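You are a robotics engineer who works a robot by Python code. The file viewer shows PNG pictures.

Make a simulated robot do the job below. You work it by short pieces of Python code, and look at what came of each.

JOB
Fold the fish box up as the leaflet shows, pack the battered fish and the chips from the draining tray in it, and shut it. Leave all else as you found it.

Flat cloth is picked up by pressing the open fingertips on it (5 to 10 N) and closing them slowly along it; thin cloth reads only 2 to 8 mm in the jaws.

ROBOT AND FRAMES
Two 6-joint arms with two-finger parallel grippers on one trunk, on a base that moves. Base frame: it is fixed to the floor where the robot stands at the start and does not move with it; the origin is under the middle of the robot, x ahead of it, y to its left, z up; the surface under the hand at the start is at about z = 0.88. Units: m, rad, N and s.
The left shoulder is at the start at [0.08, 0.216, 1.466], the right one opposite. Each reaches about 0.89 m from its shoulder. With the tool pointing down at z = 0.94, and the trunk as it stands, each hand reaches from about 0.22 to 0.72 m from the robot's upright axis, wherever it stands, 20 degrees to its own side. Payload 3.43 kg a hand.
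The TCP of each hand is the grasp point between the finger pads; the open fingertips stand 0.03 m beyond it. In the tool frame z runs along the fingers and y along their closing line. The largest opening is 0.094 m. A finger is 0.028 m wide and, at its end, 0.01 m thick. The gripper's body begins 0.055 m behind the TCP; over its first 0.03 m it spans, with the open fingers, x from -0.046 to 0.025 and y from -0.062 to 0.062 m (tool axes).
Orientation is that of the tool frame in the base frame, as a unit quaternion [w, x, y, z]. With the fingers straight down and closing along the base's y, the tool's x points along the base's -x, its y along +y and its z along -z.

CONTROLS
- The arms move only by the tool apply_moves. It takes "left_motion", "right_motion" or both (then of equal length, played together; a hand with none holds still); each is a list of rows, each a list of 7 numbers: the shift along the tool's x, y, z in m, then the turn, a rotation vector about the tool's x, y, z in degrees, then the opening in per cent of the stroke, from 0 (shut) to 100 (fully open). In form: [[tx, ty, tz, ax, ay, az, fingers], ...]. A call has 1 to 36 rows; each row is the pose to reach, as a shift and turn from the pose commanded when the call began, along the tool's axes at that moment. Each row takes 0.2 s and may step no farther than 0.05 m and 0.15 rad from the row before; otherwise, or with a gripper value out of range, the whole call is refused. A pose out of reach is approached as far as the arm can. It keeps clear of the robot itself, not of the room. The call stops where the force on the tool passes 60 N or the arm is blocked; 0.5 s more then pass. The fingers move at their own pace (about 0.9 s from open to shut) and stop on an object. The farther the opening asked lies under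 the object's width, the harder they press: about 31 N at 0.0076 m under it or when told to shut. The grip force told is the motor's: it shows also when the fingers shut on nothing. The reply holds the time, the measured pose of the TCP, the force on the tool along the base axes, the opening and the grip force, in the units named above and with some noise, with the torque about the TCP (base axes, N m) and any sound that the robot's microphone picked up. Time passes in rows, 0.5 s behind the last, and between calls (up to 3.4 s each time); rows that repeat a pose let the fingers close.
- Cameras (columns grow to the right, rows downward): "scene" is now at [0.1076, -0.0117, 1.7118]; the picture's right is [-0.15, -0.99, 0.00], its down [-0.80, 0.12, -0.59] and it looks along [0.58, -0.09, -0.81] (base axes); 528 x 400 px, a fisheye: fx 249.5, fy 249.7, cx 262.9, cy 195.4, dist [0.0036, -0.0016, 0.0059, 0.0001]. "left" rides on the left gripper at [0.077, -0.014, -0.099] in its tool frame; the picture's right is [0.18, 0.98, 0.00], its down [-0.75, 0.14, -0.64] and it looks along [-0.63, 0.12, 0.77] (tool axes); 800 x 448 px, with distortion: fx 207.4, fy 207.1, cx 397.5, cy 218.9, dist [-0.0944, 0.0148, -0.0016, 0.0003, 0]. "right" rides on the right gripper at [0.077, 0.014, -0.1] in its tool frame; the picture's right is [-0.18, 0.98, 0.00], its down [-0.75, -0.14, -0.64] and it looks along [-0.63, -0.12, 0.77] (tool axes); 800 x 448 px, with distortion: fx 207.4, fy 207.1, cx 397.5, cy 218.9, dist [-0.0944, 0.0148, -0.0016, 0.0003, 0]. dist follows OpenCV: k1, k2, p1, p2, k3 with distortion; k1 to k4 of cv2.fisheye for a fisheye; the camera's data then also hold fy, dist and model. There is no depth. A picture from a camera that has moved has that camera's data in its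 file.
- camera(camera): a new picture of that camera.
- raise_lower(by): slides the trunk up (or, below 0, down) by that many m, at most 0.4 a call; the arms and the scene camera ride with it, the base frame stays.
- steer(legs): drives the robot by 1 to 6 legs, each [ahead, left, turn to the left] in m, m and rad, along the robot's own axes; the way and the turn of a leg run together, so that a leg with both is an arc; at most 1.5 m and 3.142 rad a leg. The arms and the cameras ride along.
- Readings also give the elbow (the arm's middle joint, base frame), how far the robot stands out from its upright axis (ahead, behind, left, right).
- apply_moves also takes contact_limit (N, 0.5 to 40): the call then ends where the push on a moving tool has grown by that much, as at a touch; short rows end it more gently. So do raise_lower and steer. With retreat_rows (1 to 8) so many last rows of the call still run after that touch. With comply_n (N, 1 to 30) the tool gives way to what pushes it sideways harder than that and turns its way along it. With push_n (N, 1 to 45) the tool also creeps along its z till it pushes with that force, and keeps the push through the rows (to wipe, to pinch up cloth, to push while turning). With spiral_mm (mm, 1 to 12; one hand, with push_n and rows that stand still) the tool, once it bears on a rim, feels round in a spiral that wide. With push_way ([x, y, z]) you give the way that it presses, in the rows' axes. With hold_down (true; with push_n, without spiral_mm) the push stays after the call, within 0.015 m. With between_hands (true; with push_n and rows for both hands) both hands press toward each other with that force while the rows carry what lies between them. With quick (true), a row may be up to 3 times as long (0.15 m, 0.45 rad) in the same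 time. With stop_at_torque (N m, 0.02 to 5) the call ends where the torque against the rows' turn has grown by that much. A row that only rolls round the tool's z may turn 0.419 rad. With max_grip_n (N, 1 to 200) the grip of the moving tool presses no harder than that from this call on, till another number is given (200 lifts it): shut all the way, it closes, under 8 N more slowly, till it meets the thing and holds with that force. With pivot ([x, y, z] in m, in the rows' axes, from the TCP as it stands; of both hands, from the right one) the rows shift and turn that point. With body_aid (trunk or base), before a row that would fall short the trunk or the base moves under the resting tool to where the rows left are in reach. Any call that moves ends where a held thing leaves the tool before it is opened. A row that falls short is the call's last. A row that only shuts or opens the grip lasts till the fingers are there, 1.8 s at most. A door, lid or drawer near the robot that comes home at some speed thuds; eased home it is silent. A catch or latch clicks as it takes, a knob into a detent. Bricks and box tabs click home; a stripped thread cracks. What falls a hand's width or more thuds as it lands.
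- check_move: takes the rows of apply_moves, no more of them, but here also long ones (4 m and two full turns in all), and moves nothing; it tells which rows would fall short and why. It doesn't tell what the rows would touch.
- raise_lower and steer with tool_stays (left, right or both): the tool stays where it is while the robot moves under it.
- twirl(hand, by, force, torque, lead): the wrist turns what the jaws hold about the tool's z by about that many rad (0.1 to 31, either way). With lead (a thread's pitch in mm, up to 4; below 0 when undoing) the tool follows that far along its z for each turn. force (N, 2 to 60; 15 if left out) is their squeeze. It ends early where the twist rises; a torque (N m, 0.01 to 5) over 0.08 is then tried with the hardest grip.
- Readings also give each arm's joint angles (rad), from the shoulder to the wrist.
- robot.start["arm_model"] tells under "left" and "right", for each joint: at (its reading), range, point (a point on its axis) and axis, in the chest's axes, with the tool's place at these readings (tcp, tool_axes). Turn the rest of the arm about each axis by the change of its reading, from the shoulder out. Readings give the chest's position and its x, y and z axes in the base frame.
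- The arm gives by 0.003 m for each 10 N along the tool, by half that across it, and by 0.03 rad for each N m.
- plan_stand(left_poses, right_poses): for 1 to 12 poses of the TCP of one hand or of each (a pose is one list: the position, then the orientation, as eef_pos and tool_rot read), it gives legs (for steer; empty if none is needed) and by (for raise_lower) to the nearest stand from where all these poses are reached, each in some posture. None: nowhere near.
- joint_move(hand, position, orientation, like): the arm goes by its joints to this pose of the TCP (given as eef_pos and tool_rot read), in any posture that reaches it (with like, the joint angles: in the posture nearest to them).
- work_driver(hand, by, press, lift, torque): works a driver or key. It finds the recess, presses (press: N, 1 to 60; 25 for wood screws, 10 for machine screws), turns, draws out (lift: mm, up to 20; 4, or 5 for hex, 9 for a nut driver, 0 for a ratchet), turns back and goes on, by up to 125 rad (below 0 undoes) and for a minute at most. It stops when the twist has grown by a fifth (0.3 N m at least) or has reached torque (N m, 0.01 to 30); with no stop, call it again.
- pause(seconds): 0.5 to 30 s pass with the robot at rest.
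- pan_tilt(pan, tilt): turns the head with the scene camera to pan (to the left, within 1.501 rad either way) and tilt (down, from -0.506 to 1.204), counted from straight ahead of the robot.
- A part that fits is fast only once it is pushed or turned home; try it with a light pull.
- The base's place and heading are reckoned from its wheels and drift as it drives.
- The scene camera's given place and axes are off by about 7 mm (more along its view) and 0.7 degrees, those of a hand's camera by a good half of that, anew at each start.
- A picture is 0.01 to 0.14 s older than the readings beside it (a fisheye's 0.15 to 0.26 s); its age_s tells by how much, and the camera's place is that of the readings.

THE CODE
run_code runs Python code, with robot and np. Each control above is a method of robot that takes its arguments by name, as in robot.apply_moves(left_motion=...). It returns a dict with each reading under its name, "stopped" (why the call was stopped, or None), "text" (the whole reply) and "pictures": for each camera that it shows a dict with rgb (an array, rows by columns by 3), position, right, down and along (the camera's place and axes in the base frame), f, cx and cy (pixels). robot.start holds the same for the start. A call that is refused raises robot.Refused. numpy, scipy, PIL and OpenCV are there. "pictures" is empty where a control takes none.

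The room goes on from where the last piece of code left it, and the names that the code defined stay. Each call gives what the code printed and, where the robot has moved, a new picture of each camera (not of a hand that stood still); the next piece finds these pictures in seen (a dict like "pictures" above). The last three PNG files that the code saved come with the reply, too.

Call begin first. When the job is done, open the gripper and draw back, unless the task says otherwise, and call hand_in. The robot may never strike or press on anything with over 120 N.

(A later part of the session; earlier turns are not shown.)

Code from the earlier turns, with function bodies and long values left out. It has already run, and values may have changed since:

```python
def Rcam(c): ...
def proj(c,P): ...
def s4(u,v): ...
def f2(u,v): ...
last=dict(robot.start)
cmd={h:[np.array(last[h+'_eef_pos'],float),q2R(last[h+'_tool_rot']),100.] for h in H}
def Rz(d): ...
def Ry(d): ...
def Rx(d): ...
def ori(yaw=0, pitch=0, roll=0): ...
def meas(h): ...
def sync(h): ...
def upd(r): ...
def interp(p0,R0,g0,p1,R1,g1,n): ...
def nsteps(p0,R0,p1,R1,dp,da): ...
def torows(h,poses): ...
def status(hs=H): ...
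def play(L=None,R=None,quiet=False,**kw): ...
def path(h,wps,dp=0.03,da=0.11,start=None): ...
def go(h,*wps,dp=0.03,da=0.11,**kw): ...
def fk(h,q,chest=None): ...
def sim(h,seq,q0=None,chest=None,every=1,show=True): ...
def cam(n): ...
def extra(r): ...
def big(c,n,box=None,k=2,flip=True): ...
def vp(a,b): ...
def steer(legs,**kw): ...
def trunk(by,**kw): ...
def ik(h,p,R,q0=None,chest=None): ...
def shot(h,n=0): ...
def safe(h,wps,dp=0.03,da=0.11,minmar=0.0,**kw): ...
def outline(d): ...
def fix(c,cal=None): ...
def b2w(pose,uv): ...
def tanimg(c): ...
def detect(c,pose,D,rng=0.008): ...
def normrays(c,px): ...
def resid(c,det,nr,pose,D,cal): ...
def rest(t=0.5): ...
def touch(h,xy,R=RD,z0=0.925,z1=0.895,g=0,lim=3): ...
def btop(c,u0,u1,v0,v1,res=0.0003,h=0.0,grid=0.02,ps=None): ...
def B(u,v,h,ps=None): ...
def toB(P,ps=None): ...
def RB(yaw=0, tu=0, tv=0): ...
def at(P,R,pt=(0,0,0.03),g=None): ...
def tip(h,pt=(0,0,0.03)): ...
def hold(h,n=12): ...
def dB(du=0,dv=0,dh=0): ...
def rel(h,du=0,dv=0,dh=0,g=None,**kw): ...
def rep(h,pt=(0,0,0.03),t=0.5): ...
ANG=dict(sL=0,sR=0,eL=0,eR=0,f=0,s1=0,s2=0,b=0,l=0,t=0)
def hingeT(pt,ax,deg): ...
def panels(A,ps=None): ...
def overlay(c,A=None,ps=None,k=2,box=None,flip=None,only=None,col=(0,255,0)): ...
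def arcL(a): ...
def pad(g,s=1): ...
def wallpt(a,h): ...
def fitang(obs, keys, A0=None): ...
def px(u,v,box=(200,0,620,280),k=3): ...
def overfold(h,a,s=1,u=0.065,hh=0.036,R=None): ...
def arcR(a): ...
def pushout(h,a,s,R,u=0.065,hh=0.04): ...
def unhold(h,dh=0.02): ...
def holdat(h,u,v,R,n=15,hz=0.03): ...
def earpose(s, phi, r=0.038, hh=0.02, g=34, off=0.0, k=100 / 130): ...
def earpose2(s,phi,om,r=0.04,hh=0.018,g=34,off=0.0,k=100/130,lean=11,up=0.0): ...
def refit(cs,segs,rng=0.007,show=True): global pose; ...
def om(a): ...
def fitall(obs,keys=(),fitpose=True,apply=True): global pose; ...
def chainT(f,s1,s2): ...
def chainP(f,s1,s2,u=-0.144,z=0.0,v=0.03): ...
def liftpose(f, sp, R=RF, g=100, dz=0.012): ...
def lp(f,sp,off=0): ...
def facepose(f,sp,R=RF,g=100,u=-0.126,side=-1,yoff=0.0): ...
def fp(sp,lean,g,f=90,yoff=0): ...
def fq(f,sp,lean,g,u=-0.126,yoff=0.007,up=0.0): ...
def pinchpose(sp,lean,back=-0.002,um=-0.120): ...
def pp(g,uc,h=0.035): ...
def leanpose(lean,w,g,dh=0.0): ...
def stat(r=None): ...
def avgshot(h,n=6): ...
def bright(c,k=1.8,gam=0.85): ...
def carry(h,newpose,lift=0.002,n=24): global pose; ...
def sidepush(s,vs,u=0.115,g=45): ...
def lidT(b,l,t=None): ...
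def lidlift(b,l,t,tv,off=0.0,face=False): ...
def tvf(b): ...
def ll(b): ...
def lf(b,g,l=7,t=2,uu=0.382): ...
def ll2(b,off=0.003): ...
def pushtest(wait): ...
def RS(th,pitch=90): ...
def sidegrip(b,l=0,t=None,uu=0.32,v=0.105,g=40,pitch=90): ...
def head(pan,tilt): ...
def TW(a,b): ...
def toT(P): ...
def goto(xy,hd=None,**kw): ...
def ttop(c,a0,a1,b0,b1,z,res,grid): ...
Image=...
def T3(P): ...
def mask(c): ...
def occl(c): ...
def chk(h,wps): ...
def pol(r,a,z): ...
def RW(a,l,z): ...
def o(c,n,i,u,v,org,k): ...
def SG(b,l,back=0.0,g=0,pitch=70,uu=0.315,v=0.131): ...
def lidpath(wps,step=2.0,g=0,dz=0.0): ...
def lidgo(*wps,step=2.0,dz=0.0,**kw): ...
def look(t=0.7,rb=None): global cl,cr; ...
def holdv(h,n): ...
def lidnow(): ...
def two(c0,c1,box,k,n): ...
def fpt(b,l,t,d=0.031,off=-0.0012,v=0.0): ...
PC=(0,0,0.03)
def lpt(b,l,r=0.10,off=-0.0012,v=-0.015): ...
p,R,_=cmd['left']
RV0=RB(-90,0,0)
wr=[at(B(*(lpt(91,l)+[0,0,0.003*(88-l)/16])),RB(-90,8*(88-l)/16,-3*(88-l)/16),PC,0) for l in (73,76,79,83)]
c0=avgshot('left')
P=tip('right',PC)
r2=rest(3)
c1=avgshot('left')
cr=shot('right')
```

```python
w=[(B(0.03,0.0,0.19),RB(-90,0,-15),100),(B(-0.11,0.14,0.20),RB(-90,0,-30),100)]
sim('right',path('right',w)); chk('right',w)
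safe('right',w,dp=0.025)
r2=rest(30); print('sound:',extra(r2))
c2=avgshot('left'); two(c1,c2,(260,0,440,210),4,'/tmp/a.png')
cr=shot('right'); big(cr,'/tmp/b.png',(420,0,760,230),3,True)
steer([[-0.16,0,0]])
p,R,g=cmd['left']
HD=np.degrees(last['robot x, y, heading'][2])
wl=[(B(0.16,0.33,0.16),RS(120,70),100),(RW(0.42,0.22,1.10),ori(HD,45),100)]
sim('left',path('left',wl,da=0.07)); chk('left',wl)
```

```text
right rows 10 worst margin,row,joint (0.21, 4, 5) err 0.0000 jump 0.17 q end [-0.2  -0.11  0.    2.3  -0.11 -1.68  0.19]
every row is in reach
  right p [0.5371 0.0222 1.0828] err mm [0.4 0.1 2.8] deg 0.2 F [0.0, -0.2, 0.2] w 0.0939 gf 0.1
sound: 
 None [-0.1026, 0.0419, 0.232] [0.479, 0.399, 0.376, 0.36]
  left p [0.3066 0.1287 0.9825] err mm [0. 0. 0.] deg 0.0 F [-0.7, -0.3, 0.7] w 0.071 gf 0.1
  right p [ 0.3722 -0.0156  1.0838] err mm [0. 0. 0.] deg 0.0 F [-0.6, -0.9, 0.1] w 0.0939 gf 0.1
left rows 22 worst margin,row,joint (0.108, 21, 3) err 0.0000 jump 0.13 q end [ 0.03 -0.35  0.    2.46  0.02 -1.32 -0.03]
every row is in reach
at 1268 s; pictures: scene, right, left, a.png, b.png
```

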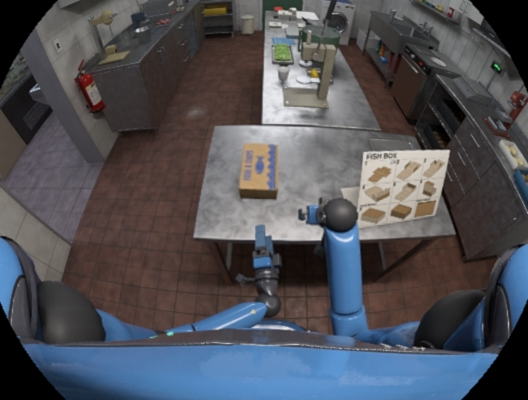

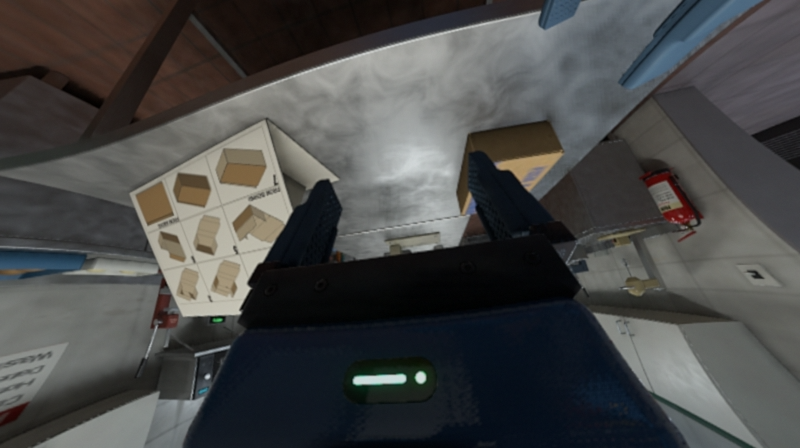

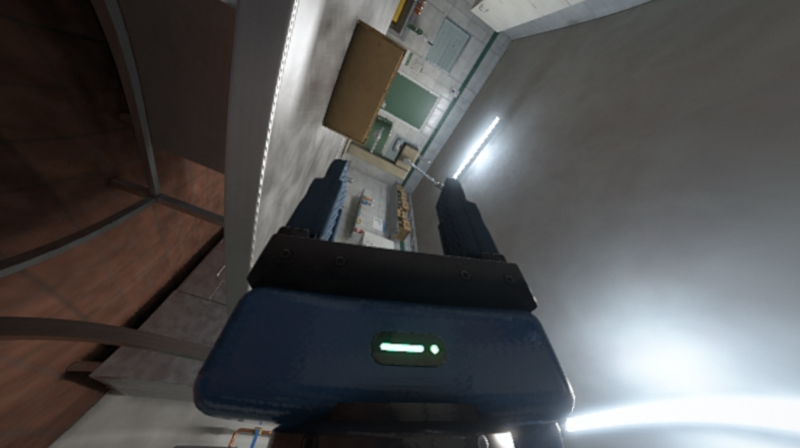

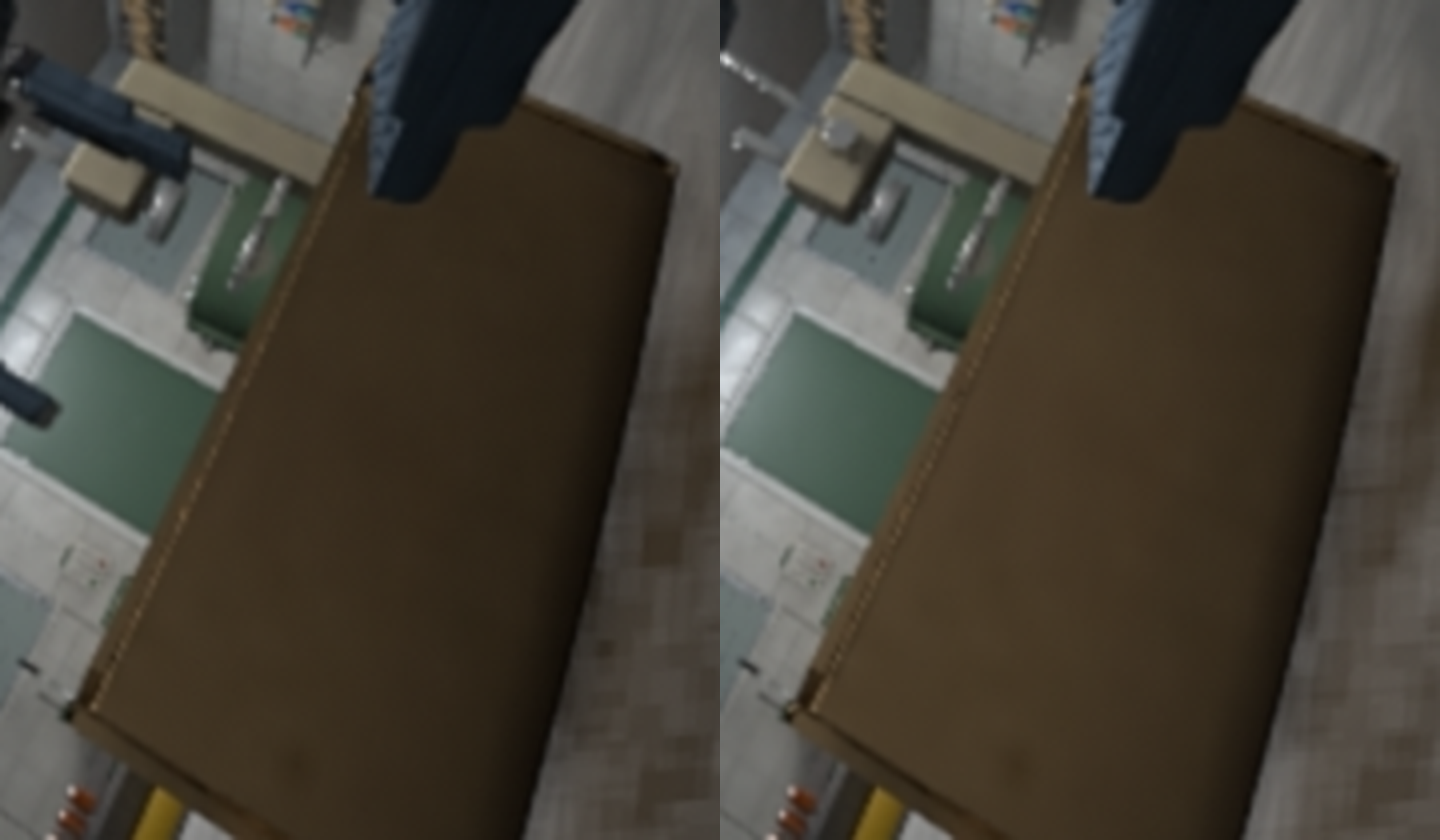

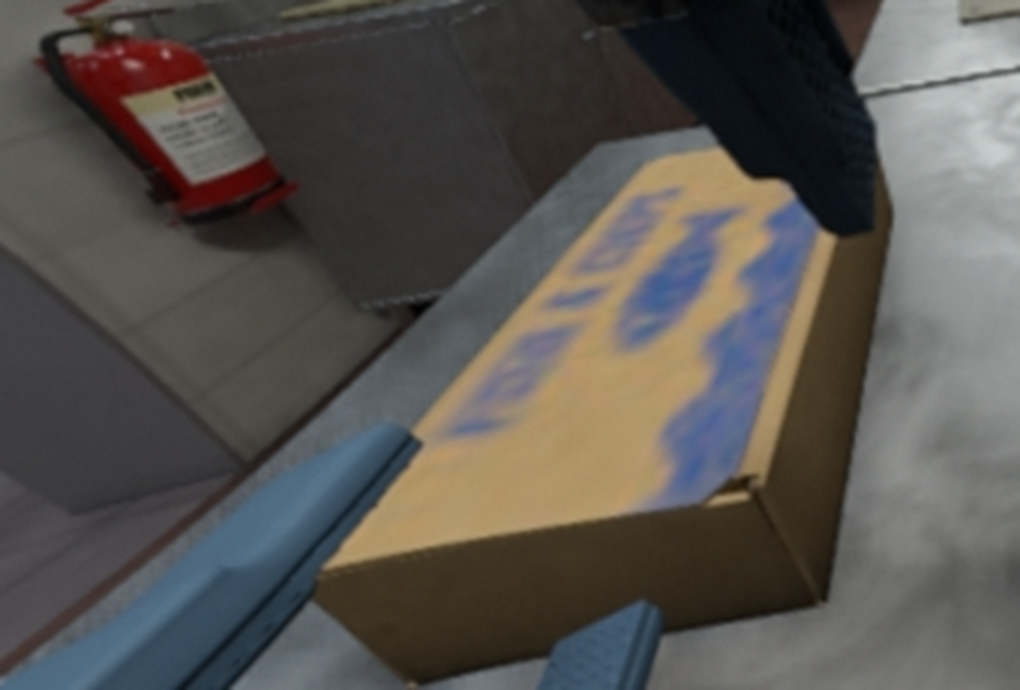

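```python
safe('left',wl,dp=0.025,da=0.07)
r2=rest(2); print(extra(r2),last['left_width'],last['right_width'])
c=head(-0.15,0.85)
Image.fromarray(c['rgb'][80:290,130:480]).resize((1400,840),Image.LANCZOS).save('/tmp/a.png')
Image.fromarray(robot.start['pictures']['scene']['rgb']).resize((1056,800),Image.LANCZOS).save('/tmp/b.png')
for P in ([0.62,-0.137,1.137],np.r_[TW(0.243,0.118),1.137]): print((proj(c,P)[0]-[130,80])*4)
```

```text
left p [0.2598 0.3531 1.098 ] err mm [ 4.2  0.5 -2. ] deg 0.2 F [-1.0, -0.4, 1.1] w 0.0941 gf 0.0
 0.0941 0.0939
[811.9834 392.3921]
[1144.3734  321.3991]
at 1277 s; pictures: scene, right, left, a.png, b.png
```

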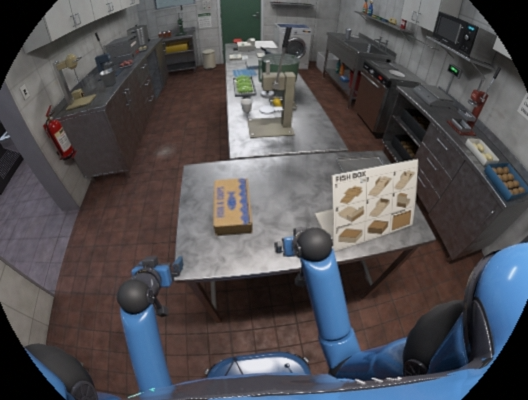

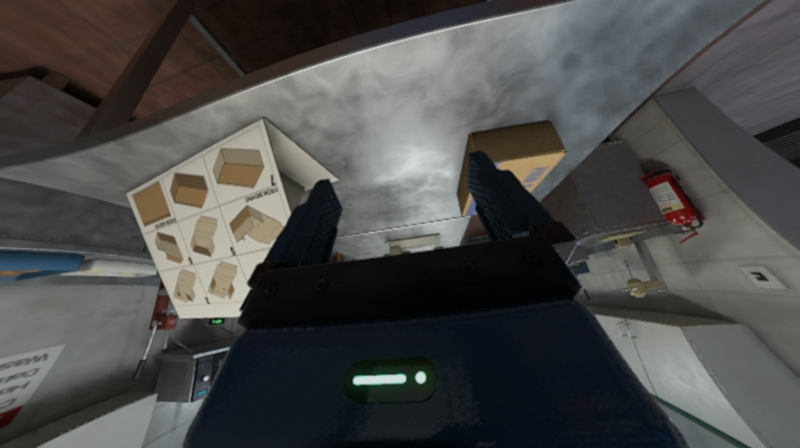

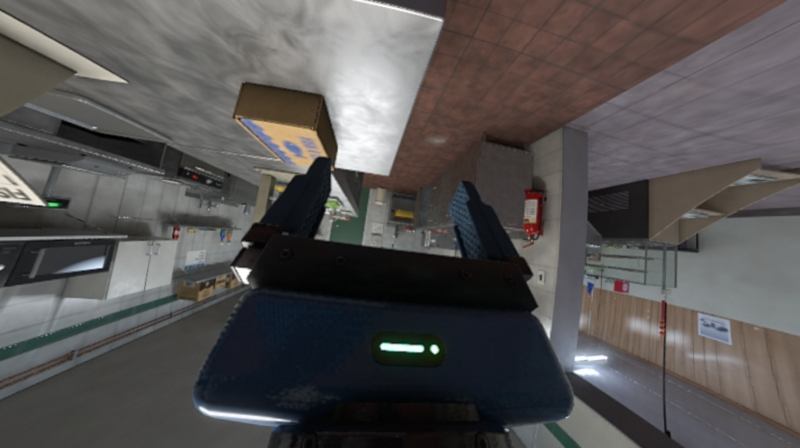

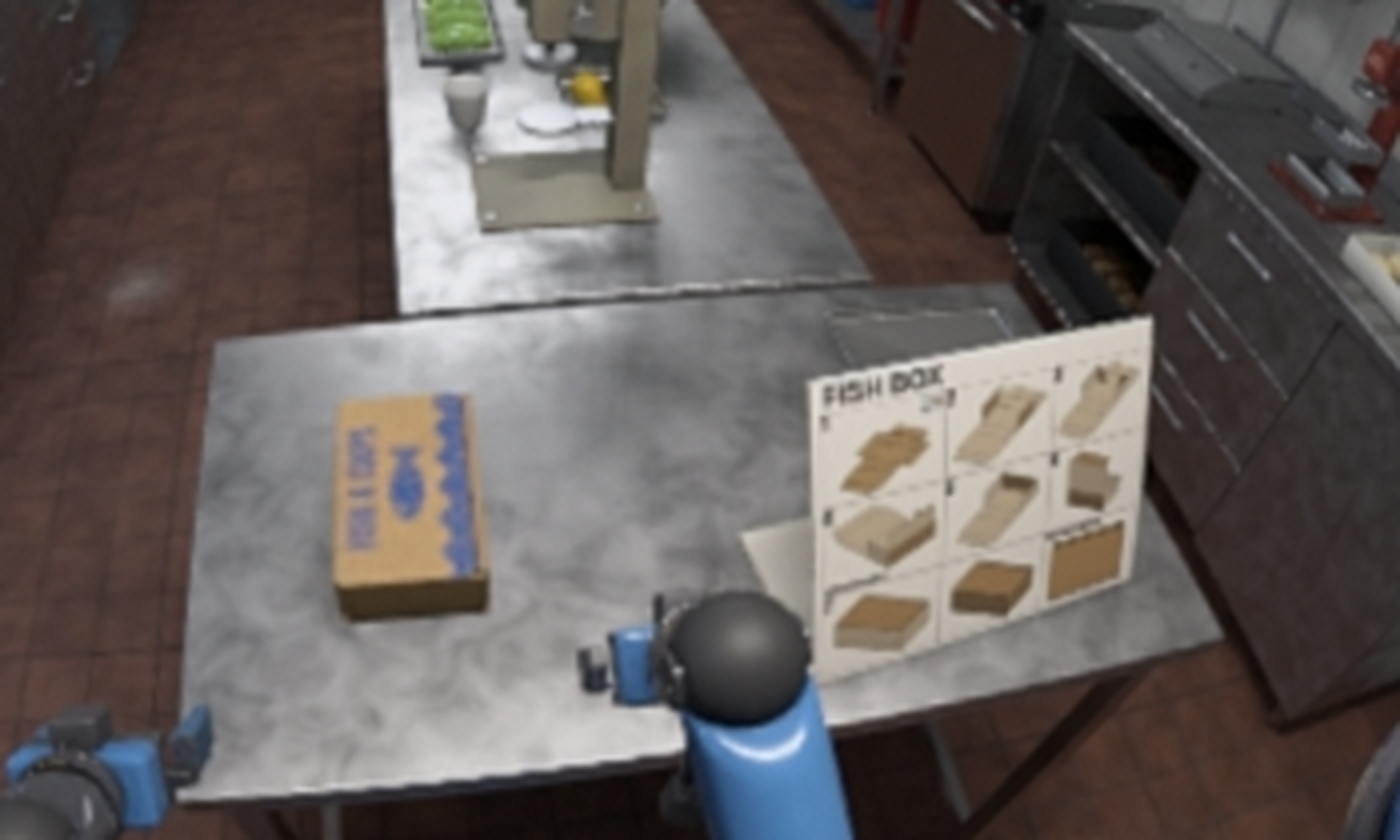

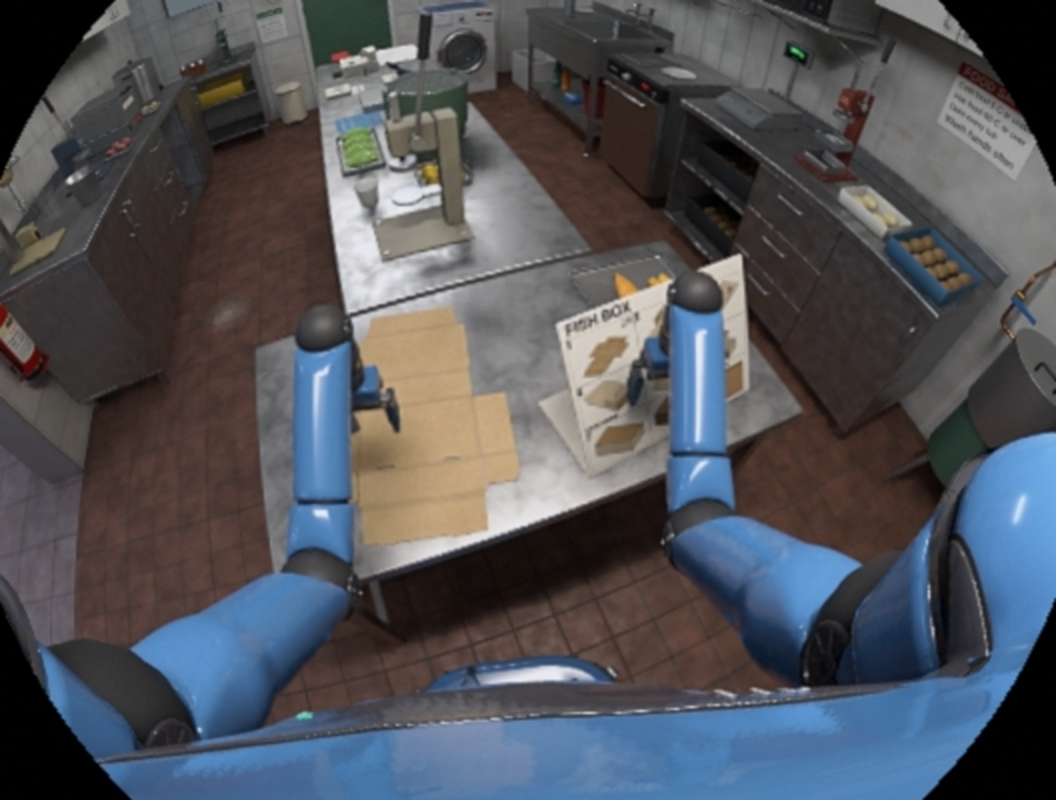

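Request:
hand_in()

```text
Handed in.
```

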